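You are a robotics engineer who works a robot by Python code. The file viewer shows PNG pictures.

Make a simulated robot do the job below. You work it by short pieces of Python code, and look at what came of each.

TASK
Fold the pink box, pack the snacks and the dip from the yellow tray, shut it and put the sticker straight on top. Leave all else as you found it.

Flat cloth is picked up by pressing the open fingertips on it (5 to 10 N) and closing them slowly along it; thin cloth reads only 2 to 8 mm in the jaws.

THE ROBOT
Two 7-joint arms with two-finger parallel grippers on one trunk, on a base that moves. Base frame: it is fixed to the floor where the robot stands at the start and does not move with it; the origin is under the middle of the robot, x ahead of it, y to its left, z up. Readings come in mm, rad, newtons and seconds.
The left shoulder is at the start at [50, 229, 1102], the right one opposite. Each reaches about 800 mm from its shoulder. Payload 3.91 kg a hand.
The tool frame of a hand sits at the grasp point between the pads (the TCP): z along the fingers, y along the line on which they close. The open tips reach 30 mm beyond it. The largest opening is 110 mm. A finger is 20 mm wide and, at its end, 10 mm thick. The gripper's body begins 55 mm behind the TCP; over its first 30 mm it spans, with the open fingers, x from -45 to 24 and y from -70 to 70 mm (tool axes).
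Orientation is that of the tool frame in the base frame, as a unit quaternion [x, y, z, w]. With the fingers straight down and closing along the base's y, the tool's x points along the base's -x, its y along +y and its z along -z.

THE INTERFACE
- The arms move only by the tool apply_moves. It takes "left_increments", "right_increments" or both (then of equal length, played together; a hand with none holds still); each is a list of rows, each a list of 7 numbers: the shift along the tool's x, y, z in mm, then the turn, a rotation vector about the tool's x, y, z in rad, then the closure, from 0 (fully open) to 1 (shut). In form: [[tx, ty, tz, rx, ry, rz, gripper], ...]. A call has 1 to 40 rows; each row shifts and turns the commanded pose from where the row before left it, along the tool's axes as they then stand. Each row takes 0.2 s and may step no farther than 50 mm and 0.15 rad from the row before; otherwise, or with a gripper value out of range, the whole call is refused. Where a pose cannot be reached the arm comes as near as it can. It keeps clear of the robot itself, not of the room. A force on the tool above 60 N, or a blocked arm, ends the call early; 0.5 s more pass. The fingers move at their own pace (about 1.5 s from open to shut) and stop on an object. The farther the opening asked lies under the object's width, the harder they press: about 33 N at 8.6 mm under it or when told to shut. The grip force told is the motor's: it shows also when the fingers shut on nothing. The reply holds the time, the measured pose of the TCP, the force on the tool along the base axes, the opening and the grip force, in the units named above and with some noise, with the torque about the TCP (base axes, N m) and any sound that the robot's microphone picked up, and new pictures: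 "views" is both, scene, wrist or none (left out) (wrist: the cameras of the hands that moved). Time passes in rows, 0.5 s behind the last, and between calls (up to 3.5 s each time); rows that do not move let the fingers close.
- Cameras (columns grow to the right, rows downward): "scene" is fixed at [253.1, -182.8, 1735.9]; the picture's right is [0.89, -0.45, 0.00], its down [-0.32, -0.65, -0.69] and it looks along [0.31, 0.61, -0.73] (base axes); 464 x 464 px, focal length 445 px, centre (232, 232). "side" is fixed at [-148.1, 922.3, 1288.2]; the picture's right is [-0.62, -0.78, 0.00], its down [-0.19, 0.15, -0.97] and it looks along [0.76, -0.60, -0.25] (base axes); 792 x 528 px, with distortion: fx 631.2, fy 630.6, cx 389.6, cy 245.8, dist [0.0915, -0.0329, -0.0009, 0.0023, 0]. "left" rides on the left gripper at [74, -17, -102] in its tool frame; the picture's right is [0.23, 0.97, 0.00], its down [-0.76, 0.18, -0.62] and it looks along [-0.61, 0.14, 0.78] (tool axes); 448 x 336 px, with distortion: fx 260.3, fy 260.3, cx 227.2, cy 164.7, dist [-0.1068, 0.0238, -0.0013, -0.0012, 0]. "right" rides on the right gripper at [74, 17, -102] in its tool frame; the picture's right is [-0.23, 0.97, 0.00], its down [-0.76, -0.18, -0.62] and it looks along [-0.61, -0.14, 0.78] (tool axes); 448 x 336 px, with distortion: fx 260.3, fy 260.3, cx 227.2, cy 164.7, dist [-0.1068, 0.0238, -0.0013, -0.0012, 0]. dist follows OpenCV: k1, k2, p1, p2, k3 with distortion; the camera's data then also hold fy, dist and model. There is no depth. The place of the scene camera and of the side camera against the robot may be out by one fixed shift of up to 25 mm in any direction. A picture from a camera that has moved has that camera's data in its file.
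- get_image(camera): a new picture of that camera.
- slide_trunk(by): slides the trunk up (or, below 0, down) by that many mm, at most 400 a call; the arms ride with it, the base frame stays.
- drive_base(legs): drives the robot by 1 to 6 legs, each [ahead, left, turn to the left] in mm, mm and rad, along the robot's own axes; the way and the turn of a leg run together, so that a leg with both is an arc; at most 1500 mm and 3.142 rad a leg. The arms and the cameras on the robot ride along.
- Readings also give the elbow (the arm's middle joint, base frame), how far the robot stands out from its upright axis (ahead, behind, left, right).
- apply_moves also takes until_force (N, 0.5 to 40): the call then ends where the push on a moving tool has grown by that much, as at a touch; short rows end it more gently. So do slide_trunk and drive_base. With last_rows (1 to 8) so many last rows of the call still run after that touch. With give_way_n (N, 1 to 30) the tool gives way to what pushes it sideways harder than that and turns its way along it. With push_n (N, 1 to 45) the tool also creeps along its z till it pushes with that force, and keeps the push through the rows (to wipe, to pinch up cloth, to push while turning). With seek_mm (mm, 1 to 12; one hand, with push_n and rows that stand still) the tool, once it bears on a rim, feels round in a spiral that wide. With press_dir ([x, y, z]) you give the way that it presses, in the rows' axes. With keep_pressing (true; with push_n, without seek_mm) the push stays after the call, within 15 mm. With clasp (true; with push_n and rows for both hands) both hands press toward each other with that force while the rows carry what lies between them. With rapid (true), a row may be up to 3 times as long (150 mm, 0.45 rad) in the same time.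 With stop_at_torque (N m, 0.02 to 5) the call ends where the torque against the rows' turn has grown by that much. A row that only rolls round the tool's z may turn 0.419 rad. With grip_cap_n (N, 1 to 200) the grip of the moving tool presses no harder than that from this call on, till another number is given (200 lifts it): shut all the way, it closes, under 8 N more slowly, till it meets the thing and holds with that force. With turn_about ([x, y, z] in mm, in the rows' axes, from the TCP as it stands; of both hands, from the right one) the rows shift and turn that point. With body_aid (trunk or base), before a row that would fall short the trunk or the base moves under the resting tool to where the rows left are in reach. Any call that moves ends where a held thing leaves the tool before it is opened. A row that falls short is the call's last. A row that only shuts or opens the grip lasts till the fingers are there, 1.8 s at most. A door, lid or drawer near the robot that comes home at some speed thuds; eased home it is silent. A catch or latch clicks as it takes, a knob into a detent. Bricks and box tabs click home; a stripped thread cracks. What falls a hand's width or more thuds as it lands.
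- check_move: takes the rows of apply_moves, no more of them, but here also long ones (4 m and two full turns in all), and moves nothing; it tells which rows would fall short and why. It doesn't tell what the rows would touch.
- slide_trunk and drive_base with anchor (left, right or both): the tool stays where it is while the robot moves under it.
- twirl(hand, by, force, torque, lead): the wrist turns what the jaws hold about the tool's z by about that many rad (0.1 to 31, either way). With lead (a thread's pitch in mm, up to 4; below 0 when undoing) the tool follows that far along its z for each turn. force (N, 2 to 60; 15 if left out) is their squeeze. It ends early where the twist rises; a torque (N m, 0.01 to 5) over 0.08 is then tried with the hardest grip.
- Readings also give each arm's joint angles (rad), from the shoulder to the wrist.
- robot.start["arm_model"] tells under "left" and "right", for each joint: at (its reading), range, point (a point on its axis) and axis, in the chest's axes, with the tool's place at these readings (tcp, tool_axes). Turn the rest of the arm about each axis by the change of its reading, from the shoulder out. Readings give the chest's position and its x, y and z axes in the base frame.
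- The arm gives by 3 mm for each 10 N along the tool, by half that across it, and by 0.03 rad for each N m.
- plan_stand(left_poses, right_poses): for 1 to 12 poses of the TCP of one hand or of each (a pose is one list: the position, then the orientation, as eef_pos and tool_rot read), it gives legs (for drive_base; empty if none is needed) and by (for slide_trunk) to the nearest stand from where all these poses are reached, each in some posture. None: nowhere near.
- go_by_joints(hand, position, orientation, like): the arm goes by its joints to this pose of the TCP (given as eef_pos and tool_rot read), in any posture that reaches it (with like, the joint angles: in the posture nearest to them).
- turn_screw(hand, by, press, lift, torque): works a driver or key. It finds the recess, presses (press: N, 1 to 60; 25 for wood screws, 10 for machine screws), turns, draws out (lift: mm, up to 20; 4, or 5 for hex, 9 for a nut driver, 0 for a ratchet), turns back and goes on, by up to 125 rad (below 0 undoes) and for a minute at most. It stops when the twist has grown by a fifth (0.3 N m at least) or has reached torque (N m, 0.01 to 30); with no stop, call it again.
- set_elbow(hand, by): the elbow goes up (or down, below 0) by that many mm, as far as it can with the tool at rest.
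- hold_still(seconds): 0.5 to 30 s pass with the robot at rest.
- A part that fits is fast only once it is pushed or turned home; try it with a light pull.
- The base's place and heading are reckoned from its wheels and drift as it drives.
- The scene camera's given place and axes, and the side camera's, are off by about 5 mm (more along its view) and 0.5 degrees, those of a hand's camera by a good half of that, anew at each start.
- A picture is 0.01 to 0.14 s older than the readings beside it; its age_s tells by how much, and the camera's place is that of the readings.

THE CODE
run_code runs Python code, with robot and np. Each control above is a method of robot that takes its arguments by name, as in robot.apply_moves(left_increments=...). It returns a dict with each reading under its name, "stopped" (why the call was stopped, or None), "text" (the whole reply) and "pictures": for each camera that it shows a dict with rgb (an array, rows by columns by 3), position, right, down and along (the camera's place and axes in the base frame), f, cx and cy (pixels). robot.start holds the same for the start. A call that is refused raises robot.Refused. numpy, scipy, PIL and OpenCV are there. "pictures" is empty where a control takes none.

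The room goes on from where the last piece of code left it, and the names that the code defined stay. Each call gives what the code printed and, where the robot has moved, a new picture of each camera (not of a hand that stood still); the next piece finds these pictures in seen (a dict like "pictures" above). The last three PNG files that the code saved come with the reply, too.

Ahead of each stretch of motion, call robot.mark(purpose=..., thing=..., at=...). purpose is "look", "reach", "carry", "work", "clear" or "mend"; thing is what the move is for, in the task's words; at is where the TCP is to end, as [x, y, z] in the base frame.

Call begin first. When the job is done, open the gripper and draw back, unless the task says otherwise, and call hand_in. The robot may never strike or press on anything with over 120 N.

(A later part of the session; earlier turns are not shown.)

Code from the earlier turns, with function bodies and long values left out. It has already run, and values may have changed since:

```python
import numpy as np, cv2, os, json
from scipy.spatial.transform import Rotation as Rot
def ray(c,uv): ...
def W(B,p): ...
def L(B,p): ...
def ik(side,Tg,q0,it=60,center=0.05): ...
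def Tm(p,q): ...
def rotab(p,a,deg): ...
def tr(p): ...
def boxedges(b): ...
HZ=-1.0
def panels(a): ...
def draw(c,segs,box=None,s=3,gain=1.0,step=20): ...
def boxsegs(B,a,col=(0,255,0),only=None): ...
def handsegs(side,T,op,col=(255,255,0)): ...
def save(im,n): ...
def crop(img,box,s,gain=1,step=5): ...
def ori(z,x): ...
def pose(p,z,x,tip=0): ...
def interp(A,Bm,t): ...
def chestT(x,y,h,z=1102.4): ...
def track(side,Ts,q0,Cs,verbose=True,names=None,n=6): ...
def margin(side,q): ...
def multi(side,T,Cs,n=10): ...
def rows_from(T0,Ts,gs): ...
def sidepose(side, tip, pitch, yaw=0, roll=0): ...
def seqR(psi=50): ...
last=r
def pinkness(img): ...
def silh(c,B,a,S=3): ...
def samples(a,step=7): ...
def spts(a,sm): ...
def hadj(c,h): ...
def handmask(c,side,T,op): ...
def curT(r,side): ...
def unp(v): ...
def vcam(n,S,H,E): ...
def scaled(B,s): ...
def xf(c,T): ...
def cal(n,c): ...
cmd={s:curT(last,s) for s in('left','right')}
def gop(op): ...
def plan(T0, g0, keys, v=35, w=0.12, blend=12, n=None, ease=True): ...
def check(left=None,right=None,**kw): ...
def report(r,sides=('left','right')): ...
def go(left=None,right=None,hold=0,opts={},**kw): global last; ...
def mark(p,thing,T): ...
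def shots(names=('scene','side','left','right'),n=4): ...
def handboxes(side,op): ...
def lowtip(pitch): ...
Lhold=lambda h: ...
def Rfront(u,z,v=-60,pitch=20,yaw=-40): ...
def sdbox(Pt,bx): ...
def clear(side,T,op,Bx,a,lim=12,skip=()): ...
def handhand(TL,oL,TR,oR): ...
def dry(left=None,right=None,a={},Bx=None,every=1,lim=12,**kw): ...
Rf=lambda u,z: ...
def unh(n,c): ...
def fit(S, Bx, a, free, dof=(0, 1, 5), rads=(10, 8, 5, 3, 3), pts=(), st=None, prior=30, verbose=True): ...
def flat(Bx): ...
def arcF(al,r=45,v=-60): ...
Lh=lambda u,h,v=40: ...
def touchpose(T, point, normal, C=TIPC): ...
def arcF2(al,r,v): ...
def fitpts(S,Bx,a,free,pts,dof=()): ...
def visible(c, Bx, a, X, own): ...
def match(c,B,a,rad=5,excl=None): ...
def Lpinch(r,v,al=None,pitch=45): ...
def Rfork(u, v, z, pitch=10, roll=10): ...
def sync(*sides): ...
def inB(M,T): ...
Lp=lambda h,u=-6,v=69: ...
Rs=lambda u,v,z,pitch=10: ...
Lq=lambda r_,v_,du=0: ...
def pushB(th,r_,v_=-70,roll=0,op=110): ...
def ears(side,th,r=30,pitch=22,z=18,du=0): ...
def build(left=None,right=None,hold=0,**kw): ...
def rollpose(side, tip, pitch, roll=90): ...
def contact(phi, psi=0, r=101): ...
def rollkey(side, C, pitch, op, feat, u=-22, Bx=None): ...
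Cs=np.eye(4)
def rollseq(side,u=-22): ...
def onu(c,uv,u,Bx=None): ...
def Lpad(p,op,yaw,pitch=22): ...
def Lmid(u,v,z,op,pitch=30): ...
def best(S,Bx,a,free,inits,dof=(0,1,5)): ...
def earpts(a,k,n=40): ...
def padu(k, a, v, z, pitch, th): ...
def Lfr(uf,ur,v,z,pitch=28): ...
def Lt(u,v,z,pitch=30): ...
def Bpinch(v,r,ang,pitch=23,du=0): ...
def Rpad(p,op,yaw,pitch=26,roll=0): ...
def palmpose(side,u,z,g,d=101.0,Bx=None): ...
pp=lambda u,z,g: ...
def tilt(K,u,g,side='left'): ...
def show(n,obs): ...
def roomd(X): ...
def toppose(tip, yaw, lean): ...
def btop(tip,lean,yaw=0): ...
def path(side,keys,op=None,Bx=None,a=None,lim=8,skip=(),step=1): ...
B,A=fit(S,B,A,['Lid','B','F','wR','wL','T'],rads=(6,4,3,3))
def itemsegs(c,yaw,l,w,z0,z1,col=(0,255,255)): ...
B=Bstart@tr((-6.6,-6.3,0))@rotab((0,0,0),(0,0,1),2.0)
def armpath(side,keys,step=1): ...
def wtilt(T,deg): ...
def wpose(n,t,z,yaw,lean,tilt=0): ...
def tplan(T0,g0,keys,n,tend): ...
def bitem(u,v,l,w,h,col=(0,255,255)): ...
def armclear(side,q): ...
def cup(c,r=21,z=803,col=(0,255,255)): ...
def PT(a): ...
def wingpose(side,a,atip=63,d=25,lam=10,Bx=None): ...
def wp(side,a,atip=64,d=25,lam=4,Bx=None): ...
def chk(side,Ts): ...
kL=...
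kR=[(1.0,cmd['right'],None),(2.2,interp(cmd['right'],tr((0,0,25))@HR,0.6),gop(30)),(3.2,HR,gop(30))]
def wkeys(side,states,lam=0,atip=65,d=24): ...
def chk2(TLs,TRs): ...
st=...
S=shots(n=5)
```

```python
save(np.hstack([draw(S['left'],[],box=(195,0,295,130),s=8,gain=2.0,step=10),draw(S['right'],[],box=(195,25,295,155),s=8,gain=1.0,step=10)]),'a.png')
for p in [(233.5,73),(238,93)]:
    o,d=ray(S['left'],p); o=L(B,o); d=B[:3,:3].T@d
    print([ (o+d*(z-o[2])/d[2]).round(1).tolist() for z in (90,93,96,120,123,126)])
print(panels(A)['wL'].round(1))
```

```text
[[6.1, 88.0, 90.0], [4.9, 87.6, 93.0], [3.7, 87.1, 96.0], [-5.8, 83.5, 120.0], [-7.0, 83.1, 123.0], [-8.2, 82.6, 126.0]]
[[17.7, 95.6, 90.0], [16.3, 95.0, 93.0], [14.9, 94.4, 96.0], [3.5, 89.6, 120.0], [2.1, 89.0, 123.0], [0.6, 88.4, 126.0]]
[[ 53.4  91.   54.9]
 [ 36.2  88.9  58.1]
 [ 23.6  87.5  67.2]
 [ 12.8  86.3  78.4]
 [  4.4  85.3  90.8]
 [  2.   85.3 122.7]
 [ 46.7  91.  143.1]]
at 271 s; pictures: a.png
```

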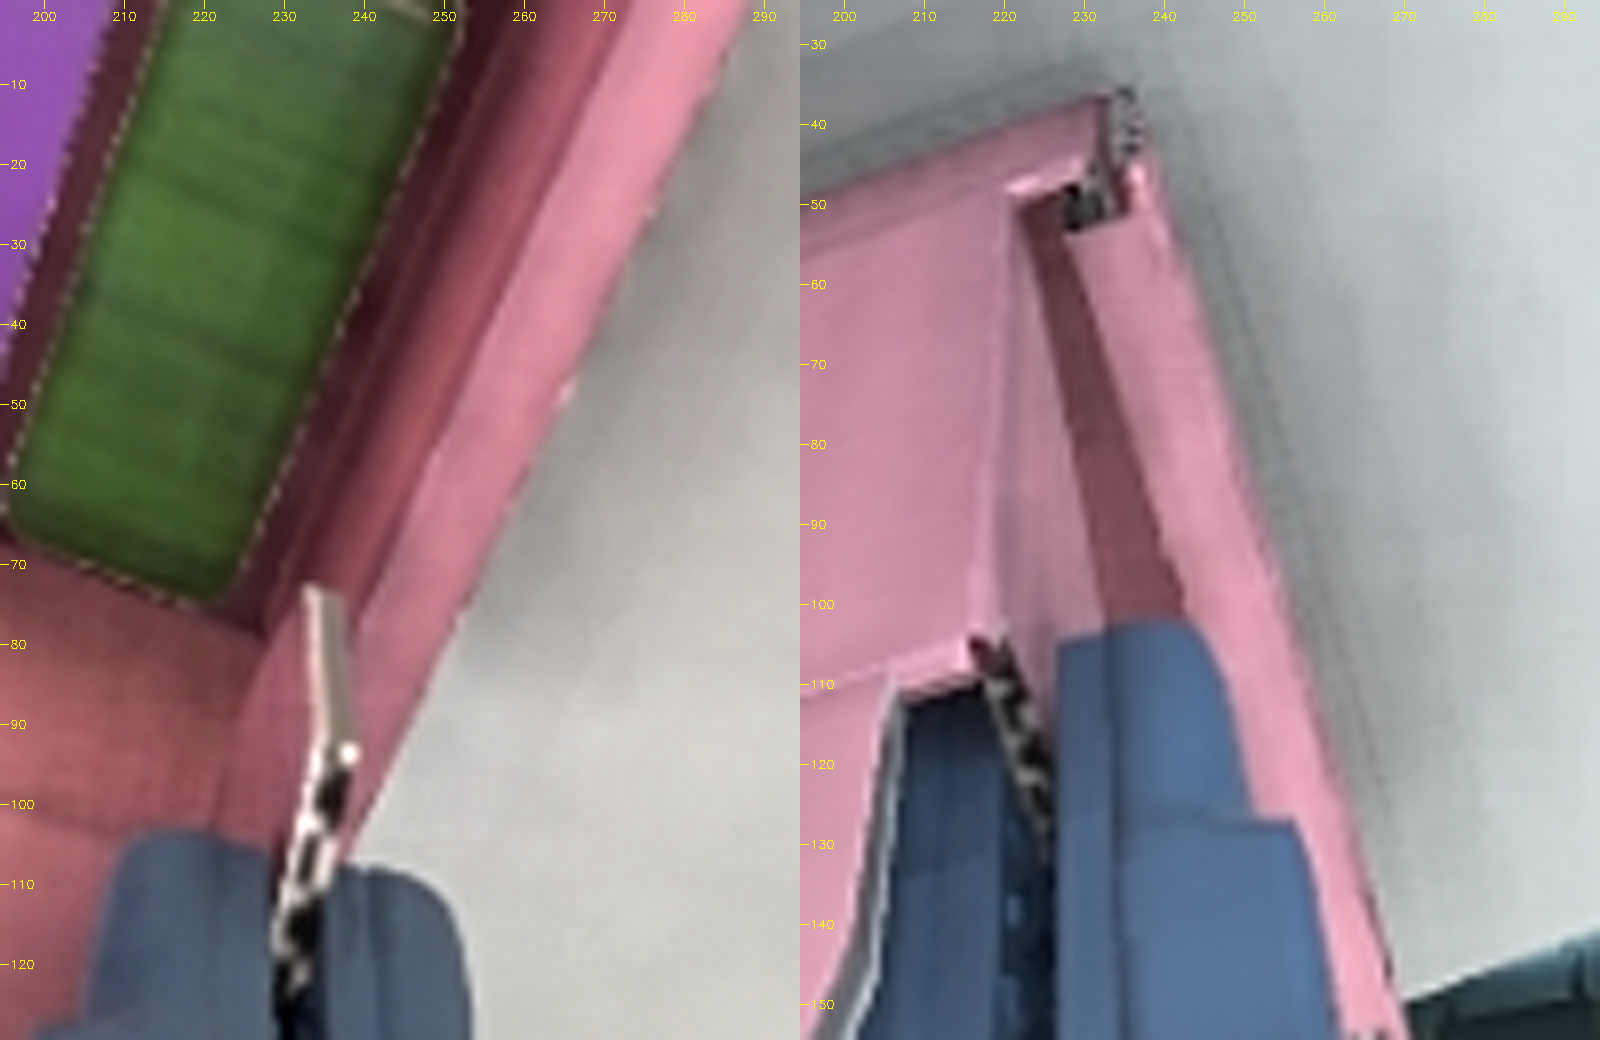

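```python
st=[(t,dict(Lid=l,wL=w,wR=w),1.0) for t,l,w in [(0.5,15,97),(0.9,25,97),(1.3,35,96.5),(1.7,45,95.5),(2.1,54,94.5),(2.6,60,94)]]
mark('work','lid of the pink box',wp('left',dict(A,Lid=60),65,24,0))
go(wkeys('left',st),wkeys('right',st),hold=1); A.update(Lid=60,wL=94,wR=94)
S=shots(n=5)
save(draw(S['left'],boxsegs(B,A),s=3,gain=1.3),'a.png'); save(draw(S['right'],boxsegs(B,A),s=3,gain=1.1),'b.png'); save(draw(S['scene'],boxsegs(B,A),box=(180,285,320,435),s=6,gain=1.8,step=10),'c.png')
```

```text
left tip(box) [-13.1  90.2  68. ] err [ 0.9 -0.1 -2.4] [0.002 0.    0.003] F(box) [ 0.3  1.1 -0.4] M [0.06, -0.05, 0.03] open 1.6 grip 32.6 q [ 1.27  0.5  -1.82  2.31  0.18 -1.8   1.92]
right tip(box) [-13.1 -89.3  74.1] err [0.7 1.2 3.7] [-0.003 -0.002  0.001] F(box) [ 1.1 -1.7  3.4] M [-0.04, 0.06, 0.04] open 1.6 grip 32.7 q [ 1.85  0.36 -2.38  2.38 -2.79  1.49  2.41]
t 274.2 stopped: None ["left joints allow a turn about the tool's z of: [5.934, -2.269]", "right joints allow a turn about the tool's z of: [0.873, -5.585]"]
at 274 s; pictures: scene, right, left, side, a.png, b.png, c.png
```

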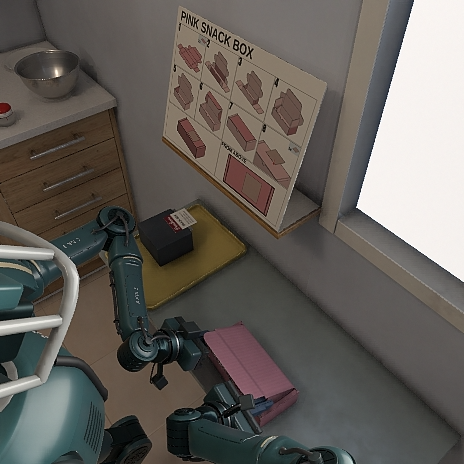

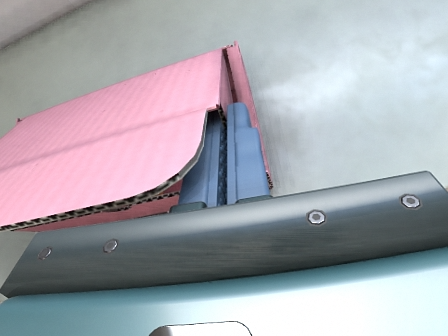

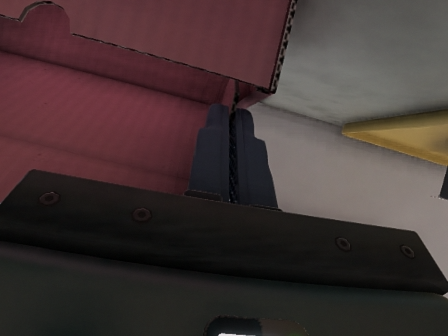

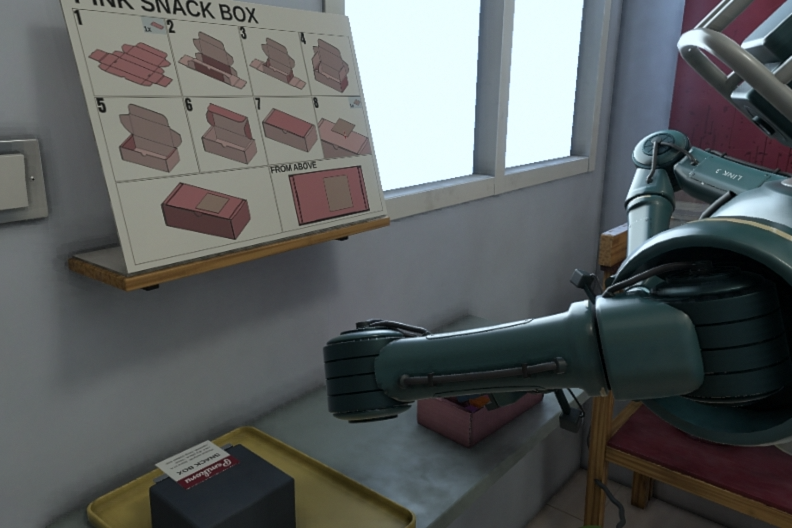

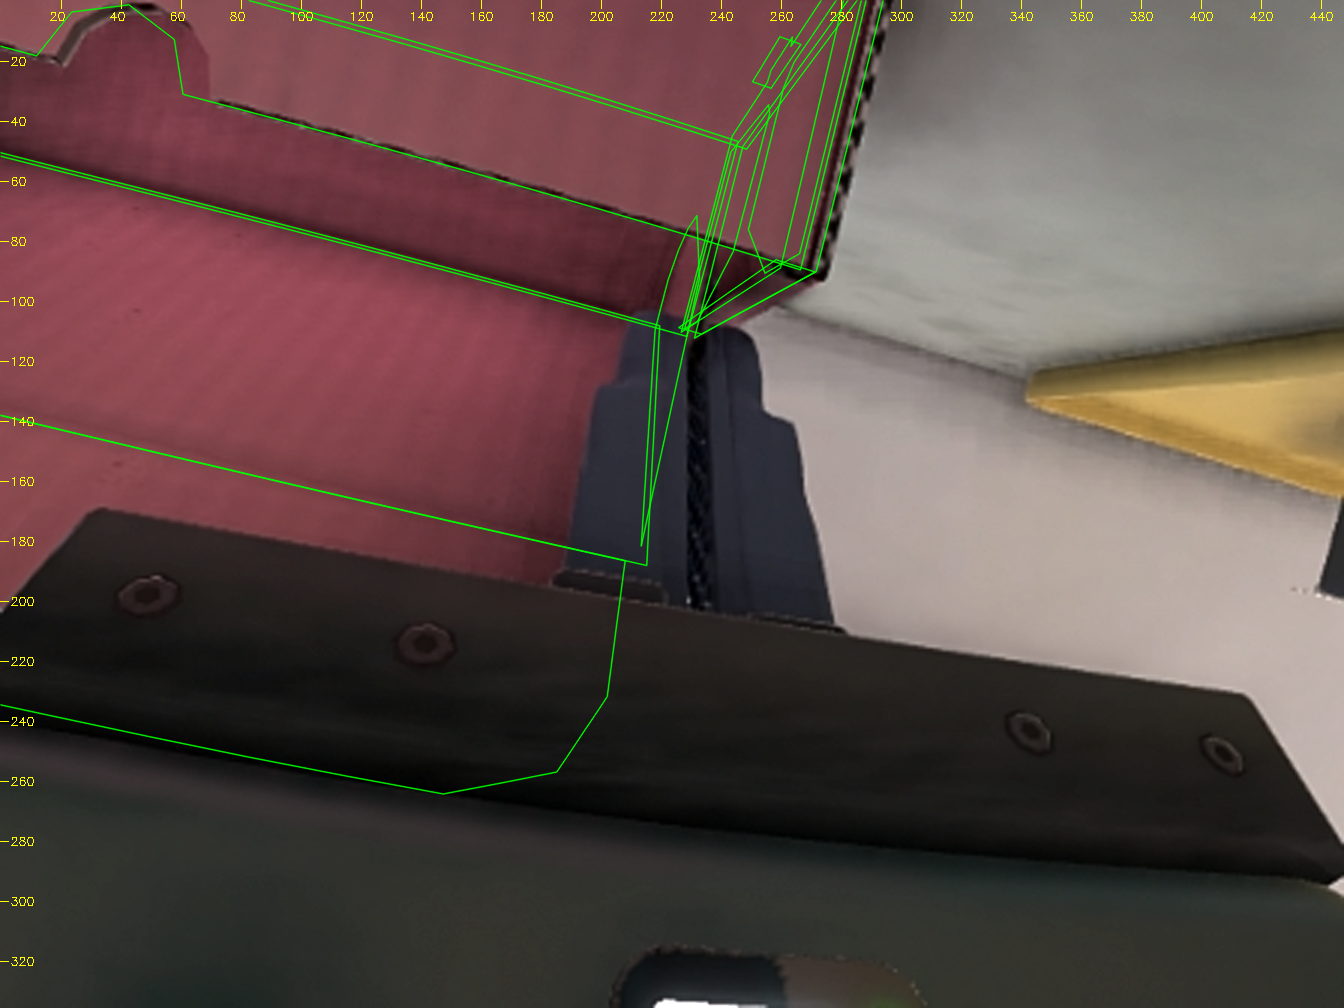

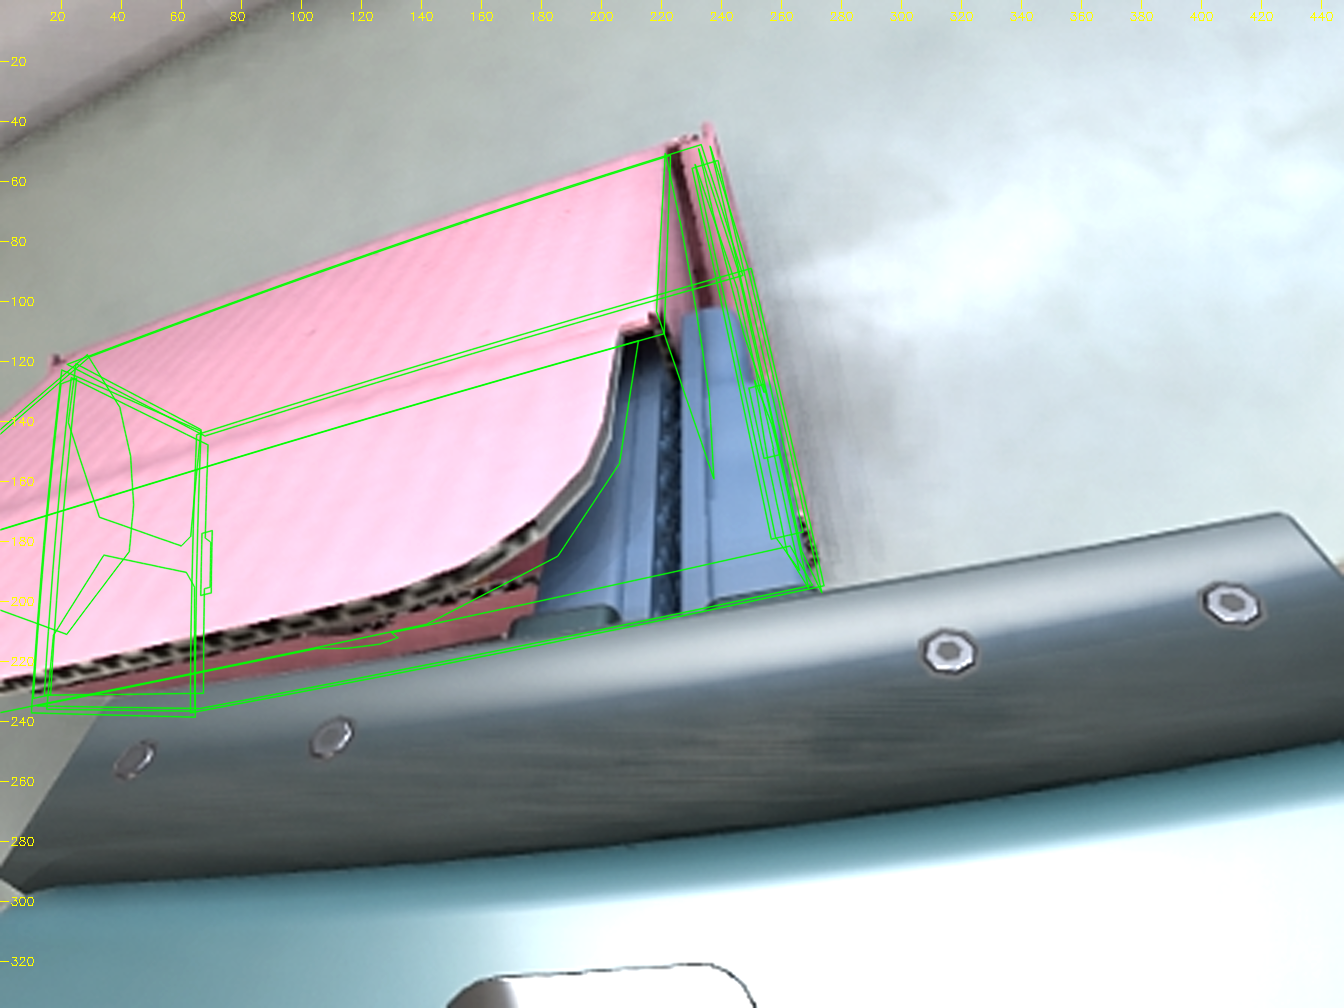

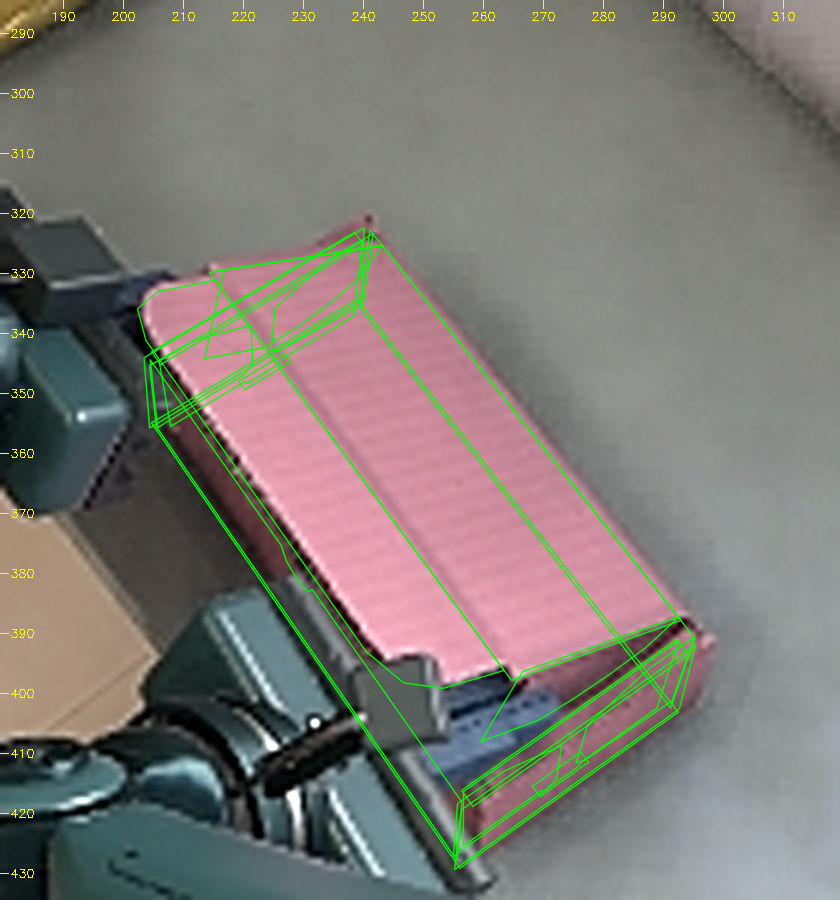

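```python
B=B@tr((4.5,1.5,0)); A.update(B=89,Lid=57,F=89,wL=90,wR=90)
def tuckpose(a,vt=72,s=35,cam=1,tilt=0,off=0,Bx=None):
    t=np.radians(tilt)
    return (B if Bx is None else Bx)@PT(a)['T']@pose((200+s,vt,HZ+off),(np.sin(t),-np.cos(t),0),(cam*np.cos(t),cam*np.sin(t),0),30)
def vpose(tip,lean,cam=1):  # top pose closing along u; cam=1: camera to +v
    return B@tr(tip)@rotab((0,0,0),(0,1,0),-lean)@pose([0,0,0],[0,0,-1],[0,cam,0],30)
a1=dict(A,Lid=33); 
for cam in(1,-1):
    Ts=[cmd['left']@tr((0,0,-30)),tuckpose(a1,125,cam=cam),tuckpose(a1,cam=cam),tuckpose(dict(A,Lid=42,T=45),cam=cam),tuckpose(dict(A,Lid=48,T=92),cam=cam),tuckpose(dict(A,Lid=48,T=92),115,cam=cam)]
    print('cam',cam,[round(np.degrees(Rot.from_matrix((np.linalg.inv(Ts[-1])@vpose((-30,20,140),5,c2))[:3,:3]).magnitude())) for c2 in(1,-1)])
    track('left',Ts+[vpose((-30,20,140),5,cam),vpose((-30,20,85),22,cam)],last['left_joint angles'],Cs)
    print(clear('left',Ts[4],3,B,dict(A,Lid=48,T=92),14,skip=('T',)))
Rh=B@sidepose('right',(0,-90,11),28)
track('right',[cmd['right']@tr((0,0,-30)),B@sidepose('right',(0,-135,45),30),Rh],last['right_joint angles'],Cs); print(clear('right',Rh,110,B,A,14))
```

```text
cam 1 [99, 148]
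0 [ 1.13  0.49 -1.68  2.4   0.11 -1.93  1.8 ] err 0.0 elbow [ 305.  357. -123.] wrist [ 222.   68. -110.]
1 [ 0.49  0.95 -0.65  1.79  2.56 -0.99  1.08] err 0.0 elbow [ 153.  473. -161.] wrist [ 419.  332. -156.]
2 [ 0.37  0.64 -0.41  1.82  2.15 -1.06  1.36] err 0.0 elbow [ 159.  407. -230.] wrist [ 421.  279. -156.]
3 [ 0.16  0.45 -0.2   1.87  1.95 -1.23  0.43] err 0.0 elbow [ 115.  360. -274.] wrist [ 392.  278. -192.]
4 [ 0.13  0.35 -0.15  1.77  1.88 -1.33 -0.59] err 0.0 elbow [ 107.  333. -287.] wrist [ 397.  278. -228.]
5 [ 0.11  0.44 -0.09  1.74  1.98 -1.38 -0.62] err 0.0 elbow [ 101.  359. -277.] wrist [ 395.  321. -228.]
6 [ 1.45  0.27 -1.32  1.77  1.41 -1.8  -0.08] err 0.0 elbow [352. 294. -31.] wrist [401.   6.  38.]
7 [ 1.62  0.3  -1.72  1.99  1.18 -1.5   0.19] err 0.0 elbow [352. 301.  10.] wrist [338.   4. -32.]
[(2.7, 'f+', 'wL'), (5.0, 'f+2', 'wL')]
cam -1 [148, 99]
0 [ 1.13  0.49 -1.68  2.4   0.11 -1.93  1.8 ] err 0.0 elbow [ 305.  357. -123.] wrist [ 222.   68. -110.]
1 [ 1.95  0.86 -2.57  1.8  -2.39 -1.07  3.  ] err 113.1 elbow [251. 457.  63.] wrist [ 429.  315. -134.]
2 [ 1.91  0.73 -2.57  1.83 -2.24 -0.99  3.  ] err 102.8 elbow [280. 428.  64.] wrist [ 425.  271. -147.]
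3 [ 1.63  0.91 -2.31  1.87 -2.51 -0.83  2.2 ] err 0.0 elbow [253. 464.  -2.] wrist [ 392.  278. -192.]
4 [ 1.45  0.9  -2.18  1.77 -2.61 -0.84  1.3 ] err 0.0 elbow [253. 461. -37.] wrist [ 397.  278. -228.]
5 [ 1.5   0.97 -2.26  1.74 -2.66 -0.94  1.33] err 0.0 elbow [236. 477. -26.] wrist [ 395.  321. -228.]
6 [ 2.7  -0.4  -2.57  1.79 -2.86 -0.71  2.  ] err 144.5 elbow [186.  98. 246.] wrist [366. -33.  44.]
7 [ 2.74 -0.4  -2.57  2.   -2.86 -0.2   2.1 ] err 149.9 elbow [176.  98. 252.] wrist [331.  -2.  14.]
[(2.7, 'f-', 'wL'), (5.0, 'f-2', 'wL')]
0 [ 1.64  0.53 -2.15  2.47 -2.85  1.66  2.17] err 0.0 elbow [ 326. -371.    8.] wrist [ 228. -112. -110.]
1 [ 1.85  0.77 -2.57  1.58 -2.86 -0.84  0.92] err 107.4 elbow [ 276. -437.   48.] wrist [ 467. -331. -159.]
2 [ 1.72  0.66 -2.56  1.54 -2.73 -0.77  0.79] err 14.4 elbow [ 302. -409.   22.] wrist [ 461. -296. -207.]
[(4.0, 'f+', 'oR'), (4.0, 'f-', 'oR'), (5.0, 'f+', 'eBR'), (5.0, 'f+', 'table'), (5.0, 'f-', 'eFR'), (5.0, 'f-', 'table'), (6.0, 'f+', 'B')]
at 274 s; pictures: none, as the robot has not moved
```

```python
TL0,TR0=cmd['left'],cmd['right']
a1=dict(A,Lid=33)
Lpre=tuckpose(a1,122); Rpre=B@sidepose('right',(0,-132,36),32)
L1=TL0@tr((0,1,-36)); R1=TR0@tr((0,1,-36))
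L2=inB(tr((-5,45,14)),L1); 
kL=[(0.2,TL0,gop(12)),(0.5,TL0,None),(1.2,L1,None),(1.9,tr(W(L2,[0,0,30])-W(interp(L2,Lpre,0.2),[0,0,30]))@interp(L2,Lpre,0.2),None),(4.2,Lpre,gop(36))]
Rm=B@rollpose('right',(-30,-160,100),66,-40)
kR=[(0.2,TR0,gop(12)),(0.5,TR0,None),(1.2,R1,None),(1.9,inB(tr((-5,-45,12))@rotab((-45,-90,92),(0,1,0),18),R1),None),(3.1,Rm,gop(80)),(4.2,Rpre,gop(110))]
for a in (A,a1):
    path('left',kL,a=a,lim=10,skip=('wL',)); print('-'); path('right',kR,a=a,lim=10,skip=('wR',)); print('==')
check(kL,kR)
P=build(kL,kR)
for s in P: print([L(B,W(T,[0,0,30])).round(0).tolist() for T in P[s][0][::2]])
track('right',[k[1] for k in kR],last['right_joint angles'],Cs); track('left',[k[1] for k in kL],last['left_joint angles'],Cs);
```

```text
0 [-18.  89.  70.] [(5.8, 'body', 'T'), (7.4, 'f+', 'oL'), (7.6, 'f+', 'iL'), (8.3, 'f+', 'sL')]
1 [-18.  89.  70.] [(5.8, 'body', 'T'), (7.4, 'f+', 'oL'), (7.6, 'f+', 'iL'), (8.2, 'f+', 'sL')]
2 [-18.  89.  70.] [(5.8, 'body', 'T'), (7.4, 'f+', 'oL'), (7.6, 'f+', 'iL'), (8.2, 'f+', 'sL')]
3 [-18.  89.  70.] [(5.8, 'body', 'T'), (7.4, 'f+', 'oL'), (7.6, 'f+', 'iL'), (8.2, 'f+', 'sL')]
4 [-21.  89.  72.] [(8.7, 'f+', 'oL'), (8.8, 'body', 'T'), (9.0, 'f+', 'iL'), (9.7, 'f+', 'sL')]
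10 [-50.  99.  95.] [(7.7, 'f-2', 'T'), (8.6, 'f-', 'T')]
11 [-51. 110.  98.] [(10.0, 'f-2', 'T')]
-
0 [-18. -92.  70.] [(5.8, 'body', 'T'), (7.6, 'f+', 'oR'), (7.8, 'f+', 'iR'), (8.4, 'f+', 'sR')]
1 [-18. -92.  70.] [(5.8, 'body', 'T'), (7.6, 'f+', 'oR'), (7.8, 'f+', 'iR'), (8.4, 'f+', 'sR')]
2 [-18. -92.  70.] [(5.8, 'body', 'T'), (7.6, 'f+', 'oR'), (7.8, 'f+', 'iR'), (8.4, 'f+', 'sR')]
3 [-18. -92.  70.] [(5.8, 'body', 'T'), (7.6, 'f+', 'oR'), (7.8, 'f+', 'iR'), (8.4, 'f+', 'sR')]
4 [-20. -92.  71.] [(7.0, 'body', 'T'), (8.0, 'f+', 'oR'), (8.3, 'f+', 'iR'), (8.9, 'f+', 'sR')]
11 [ -50. -102.   96.] [(7.1, 'f-2', 'T'), (7.8, 'f-', 'T')]
12 [ -51. -110.   99.] [(7.6, 'f-2', 'T'), (9.6, 'f-', 'T')]
==
0 [-18.  89.  70.] [(7.4, 'f+', 'oL'), (7.6, 'f+', 'iL'), (8.3, 'f+', 'sL')]
1 [-18.  89.  70.] [(7.4, 'f+', 'oL'), (7.6, 'f+', 'iL'), (8.2, 'f+', 'sL')]
2 [-18.  89.  70.] [(7.4, 'f+', 'oL'), (7.6, 'f+', 'iL'), (8.2, 'f+', 'sL')]
3 [-18.  89.  70.] [(7.4, 'f+', 'oL'), (7.6, 'f+', 'iL'), (8.2, 'f+', 'sL')]
4 [-21.  89.  72.] [(8.7, 'f+', 'oL'), (9.0, 'f+', 'iL'), (9.7, 'f+', 'sL')]
-
0 [-18. -92.  70.] [(7.6, 'f+', 'oR'), (7.8, 'f+', 'iR'), (8.4, 'f+', 'sR')]
1 [-18. -92.  70.] [(7.6, 'f+', 'oR'), (7.8, 'f+', 'iR'), (8.4, 'f+', 'sR')]
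2 [-18. -92.  70.] [(7.6, 'f+', 'oR'), (7.8, 'f+', 'iR'), (8.4, 'f+', 'sR')]
3 [-18. -92.  70.] [(7.6, 'f+', 'oR'), (7.8, 'f+', 'iR'), (8.4, 'f+', 'sR')]
4 [-20. -92.  71.] [(8.0, 'f+', 'oR'), (8.3, 'f+', 'iR'), (8.9, 'f+', 'sR')]
==
36 rows: left hand would fall short: row 14, 15, 16 (row 14: joint 4 at its end (1 is at the shoulder); short by 10.0 mm and 0.07 rad; another posture of the arm reaches the last pose; with body_aid the robot looks for a place from which the rows are in reach)
right hand would fall short: row 13 (row 13: joint 4 at its end (1 is at the shoulder); short by 10.0 mm and 0.052 rad; another posture of the arm reaches the last pose; with body_aid the robot looks for a place from which the rows are in reach)
[[-18.0, 89.0, 70.0], [-18.0, 89.0, 70.0], [-19.0, 89.0, 71.0], [-30.0, 89.0, 77.0], [-43.0, 90.0, 85.0], [-49.0, 92.0, 93.0], [-51.0, 109.0, 98.0], [-52.0, 129.0, 102.0], [-54.0, 135.0, 106.0], [-54.0, 135.0, 111.0], [-52.0, 133.0, 116.0], [-48.0, 130.0, 123.0], [-44.0, 128.0, 131.0], [-39.0, 125.0, 140.0], [-33.0, 123.0, 149.0], [-27.0, 123.0, 156.0], [-22.0, 122.0, 161.0], [-19.0, 122.0, 164.0]]
[[-18.0, -92.0, 70.0], [-18.0, -92.0, 70.0], [-20.0, -92.0, 71.0], [-31.0, -91.0, 77.0], [-45.0, -92.0, 85.0], [-49.0, -95.0, 93.0], [-51.0, -110.0, 99.0], [-53.0, -129.0, 103.0], [-53.0, -141.0, 103.0], [-50.0, -147.0, 101.0], [-45.0, -153.0, 100.0], [-40.0, -157.0, 99.0], [-34.0, -159.0, 100.0], [-29.0, -160.0, 100.0], [-21.0, -155.0, 89.0], [-12.0, -146.0, 70.0], [-5.0, -138.0, 51.0], [-1.0, -133.0, 38.0]]
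0 [ 1.65  0.52 -2.2   2.37 -2.86  1.56  2.18] err 6.1 elbow [ 327. -369.   10.] wrist [ 253. -112. -127.]
1 [ 1.65  0.52 -2.2   2.37 -2.86  1.56  2.18] err 6.1 elbow [ 327. -369.   10.] wrist [ 253. -112. -127.]
2 [ 1.62  0.54 -2.13  2.49 -2.86  1.68  2.15] err 4.5 elbow [ 324. -375.    3.] wrist [ 224. -114. -107.]
3 [ 1.65  0.86 -1.86  2.49 -2.38  1.44  1.77] err 0.0 elbow [ 265. -452.   12.] wrist [ 267. -157.  -44.]
4 [ 1.58  1.03 -1.64  1.92 -1.3   1.2  -0.08] err 0.0 elbow [ 228. -484.   -0.] wrist [ 430. -263.  -20.]
5 [ 1.01  0.99 -1.33  1.58 -0.83  0.98 -1.47] err 0.0 elbow [ 211. -477.  -95.] wrist [ 463. -330. -168.]
0 [ 1.1   0.52 -1.67  2.31  0.08 -1.81  1.76] err 0.0 elbow [ 298.  365. -128.] wrist [ 246.   69. -127.]
1 [ 0.96  0.52 -1.54  2.31  0.   -1.82  1.63] err 0.0 elbow [ 279.  366. -159.] wrist [ 246.   69. -127.]
2 [ 0.82  0.48 -1.42  2.41 -0.1  -1.95  1.49] err 0.0 elbow [ 260.  354. -192.] wrist [ 217.   69. -107.]
3 [ 0.73  0.83 -0.99  2.51  0.51 -1.58  1.63] err 23.8 elbow [ 206.  447. -156.] wrist [260. 168. -59.]
4 [ 0.34  0.77 -0.38  1.79  2.31 -1.11  1.26] err 0.0 elbow [ 144.  440. -208.] wrist [ 419.  329. -156.]
at 274 s; pictures: scene, side
```

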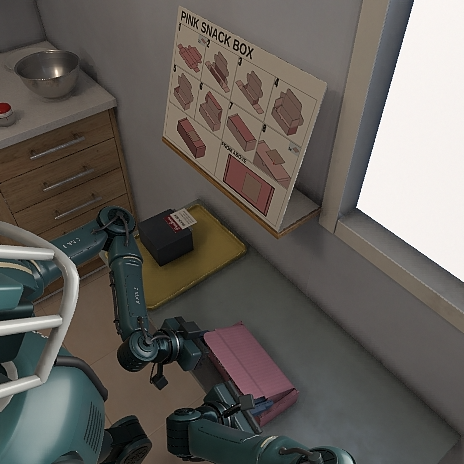

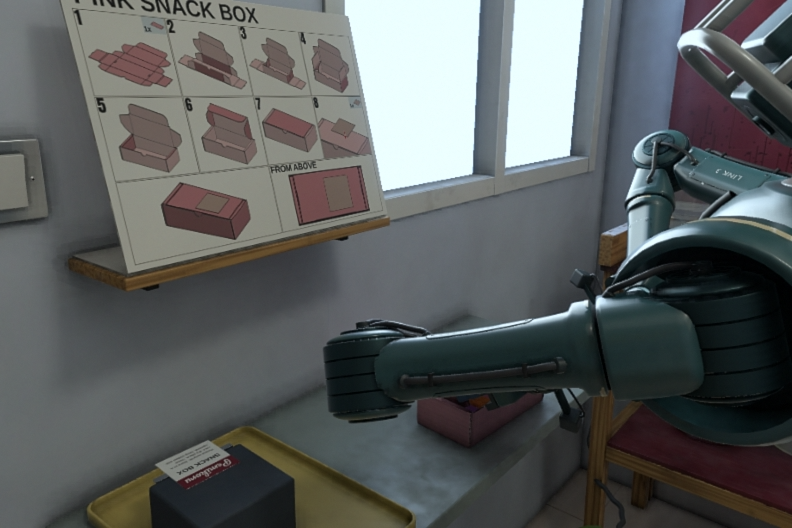

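```python
def at(T,tip): return tr(W(B,tip)-W(T,[0,0,30]))@T
def unlean(T,deg): return rotab(T[:3,3],B[:3,1],deg)@T
L1=TL0@tr((0,1,-25)); R1=TR0@tr((0,1,-25))
Lm=unlean(TL0,24); Rm=unlean(TR0,24)
kL=[(0.2,TL0,gop(12)),(0.4,TL0,None),(0.95,L1,None),(1.45,at(unlean(TL0,6),(-40,116,88)),None),(2.1,at(interp(Lm,Lpre,0.04),(-36,136,104)),None),(3.3,at(interp(Lm,Lpre,0.48),(-28,138,138)),gop(36)),(4.8,Lpre,gop(36))]
kR=[(0.2,TR0,gop(12)),(0.4,TR0,None),(0.95,R1,None),(1.45,at(unlean(TR0,6),(-40,-118,88)),None),(2.1,at(interp(Rm,Rpre,0.04),(-36,-142,98)),None),(3.3,at(interp(unlean(TR0,40),Rpre,0.45),(-18,-158,86)),gop(75)),(4.8,Rpre,gop(110))]
for a in (A,a1):
    path('left',kL,a=a,lim=7,skip=('wL',)); print('-'); path('right',kR,a=a,lim=7,skip=('wR',)); print('==')
check(kL,kR)
P=build(kL,kR)
for s in P: print(np.linalg.norm(np.array(rows_from(cmd[s],*P[s]))[:,3:6],axis=1).round(2))
```

```text
0 [-18.  89.  70.] [(5.8, 'body', 'T')]
1 [-18.  89.  70.] [(5.8, 'body', 'T')]
2 [-19.  89.  71.] [(6.3, 'body', 'T')]
-
0 [-18. -92.  70.] [(5.8, 'body', 'T')]
1 [-18. -92.  70.] [(5.8, 'body', 'T')]
==
-
==
32 rows: every row is in reach
[0.   0.   0.   0.   0.   0.   0.01 0.03 0.04 0.05 0.07 0.09 0.1  0.09
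 0.08 0.1  0.12 0.13 0.13 0.13 0.12 0.11 0.11 0.12 0.14 0.14 0.14 0.13
 0.11 0.09 0.06 0.02]
[0.   0.   0.   0.   0.   0.   0.01 0.03 0.04 0.05 0.07 0.09 0.08 0.05
 0.04 0.06 0.08 0.1  0.1  0.1  0.1  0.09 0.09 0.11 0.12 0.13 0.13 0.12
 0.11 0.08 0.06 0.02]
at 274 s; pictures: scene, side
```

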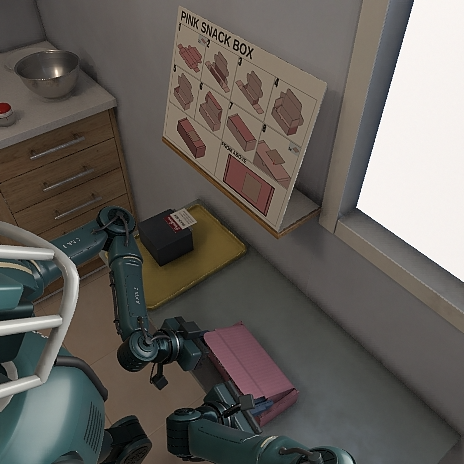

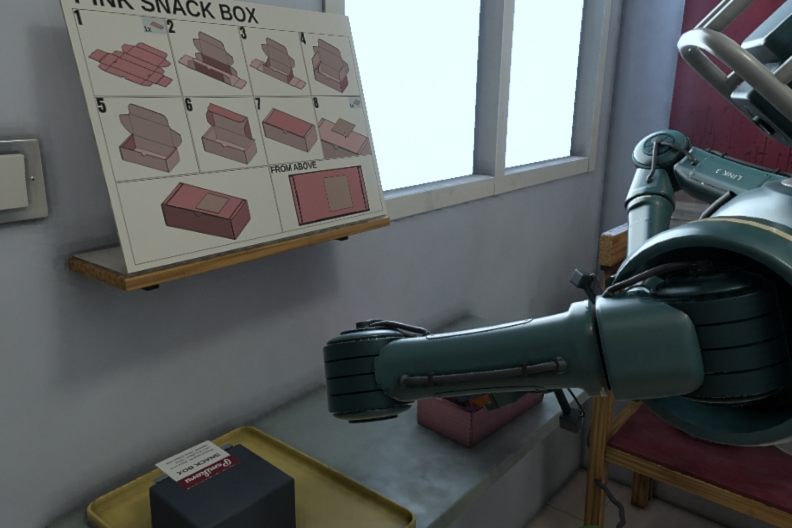

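```python
def back(T,deg): return inB(rotab((48.8,0,53.9),(0,1,0),deg),T)
mark('work','lid of the pink box',back(TL0,21))
go([(0.5,back(TL0,9),None),(1.1,back(TL0,21),None)],[(0.5,back(TR0,9),None),(1.1,back(TR0,21),None)],hold=2)
TL0,TR0=cmd['left'],cmd['right']; A.update(Lid=36); a1=dict(A,Lid=30)
Lpre=tuckpose(a1,122)
L1=TL0@tr((0,1,-27)); R1=TR0@tr((0,1,-27)); print(L(B,W(L1,[0,0,30])))
kL=[(0.2,TL0,gop(12)),(0.4,TL0,None),(0.95,L1,None),(1.5,at(interp(L1,Lpre,0.04),(-24,120,118)),None),(2.8,at(interp(L1,Lpre,0.5),(-22,136,145)),gop(36)),(4.2,Lpre,gop(36))]
kR=[(0.2,TR0,gop(12)),(0.4,TR0,None),(0.95,R1,None),(1.5,at(interp(unlean(R1,5),Rpre,0.03),(-24,-122,116)),None),(2.8,at(interp(unlean(R1,18),Rpre,0.48),(-12,-158,92)),gop(75)),(4.2,Rpre,gop(110))]
for a in (A,a1):
    path('left',kL,a=a,lim=5,skip=('wL',)); print('-'); path('right',kR,a=a,lim=5,skip=('wR',)); print('==')
check(kL,kR)
```

```text
left tip(box) [-7.  90.5 91.9] err [ 0.9  1.9 -1.4] [ 0.001  0.004 -0.005] F(box) [-0.3  3.1  0.1] M [-0.02, 0.06, 0.03] open 1.6 grip 32.8 q [ 1.35  0.55 -1.53  2.21  0.77 -1.68  1.7 ]
right tip(box) [ -7.3 -90.6  96.1] err [0.4 1.4 2.6] [-0.    -0.005 -0.007] F(box) [-0.2 -3.1  0.7] M [-0.09, -0.1, -0.07] open 1.6 grip 33.2 q [ 2.01  0.5  -2.2   2.26 -2.19  1.14  1.98]
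t 275.9 stopped: None ["left joints allow a turn about the tool's z of: [5.411, -1.745]", "right joints allow a turn about the tool's z of: [2.094, -5.236]"]
[-23.6159341   89.82340868 115.44483689]
-
==
-
==
30 rows: every row is in reach
at 276 s; pictures: scene, right, left, side
```

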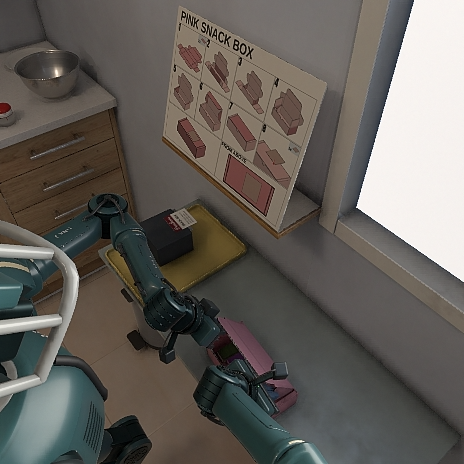

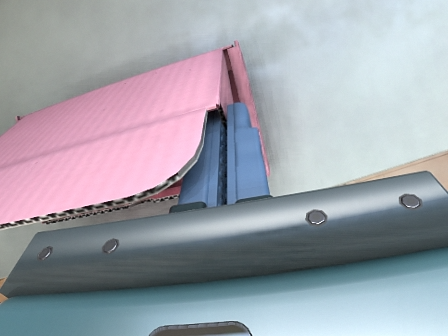

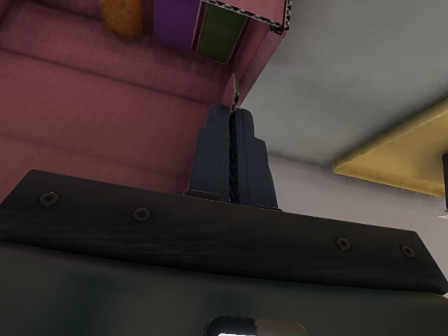

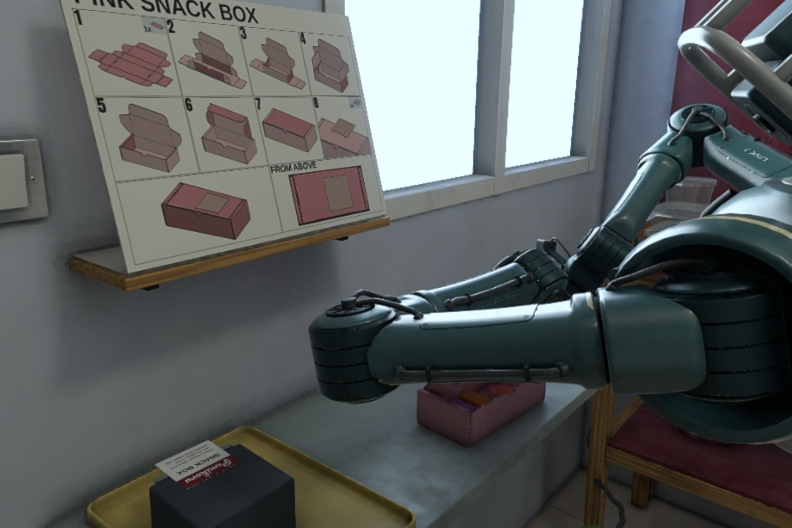

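```python
mark('reach','tuck flap of the pink box',tuckpose(a1))
go(kL,kR)
S=shots(n=5)
A.update(Lid=33)
save(draw(S['left'],boxsegs(B,A),s=3,gain=1.3),'a.png'); save(draw(S['right'],boxsegs(B,A),s=3,gain=1.1),'b.png'); save(draw(S['scene'],boxsegs(B,A),box=(180,285,320,435),s=6,gain=1.8,step=10),'c.png')
```

```text
left tip(box) [-11.8 121.9 167.7] err [ 1.   0.  -0.4] [0.003 0.002 0.   ] F(box) [0.3 0.8 0.1] M [-0.06, -0.03, -0.05] open 35.4 grip 0.0 q [ 0.59  0.98 -0.77  1.78  2.64 -0.96  1.09]
right tip(box) [   0.5 -131.4   37.7] err [0.4 0.7 1.8] [-0.003  0.003 -0.002] F(box) [ 0.6 -0.5  0. ] M [0.02, -0.02, 0.04] open 109.8 grip 0.1 q [ 1.27  1.   -1.68  1.6  -0.63  0.89 -1.58]
t 282.6 stopped: None ["left joints allow a turn about the tool's z of: [4.538, -2.094]", "right joints allow a turn about the tool's z of: [5.061, -1.571]"]
at 283 s; pictures: scene, right, left, side, a.png, b.png, c.png
```

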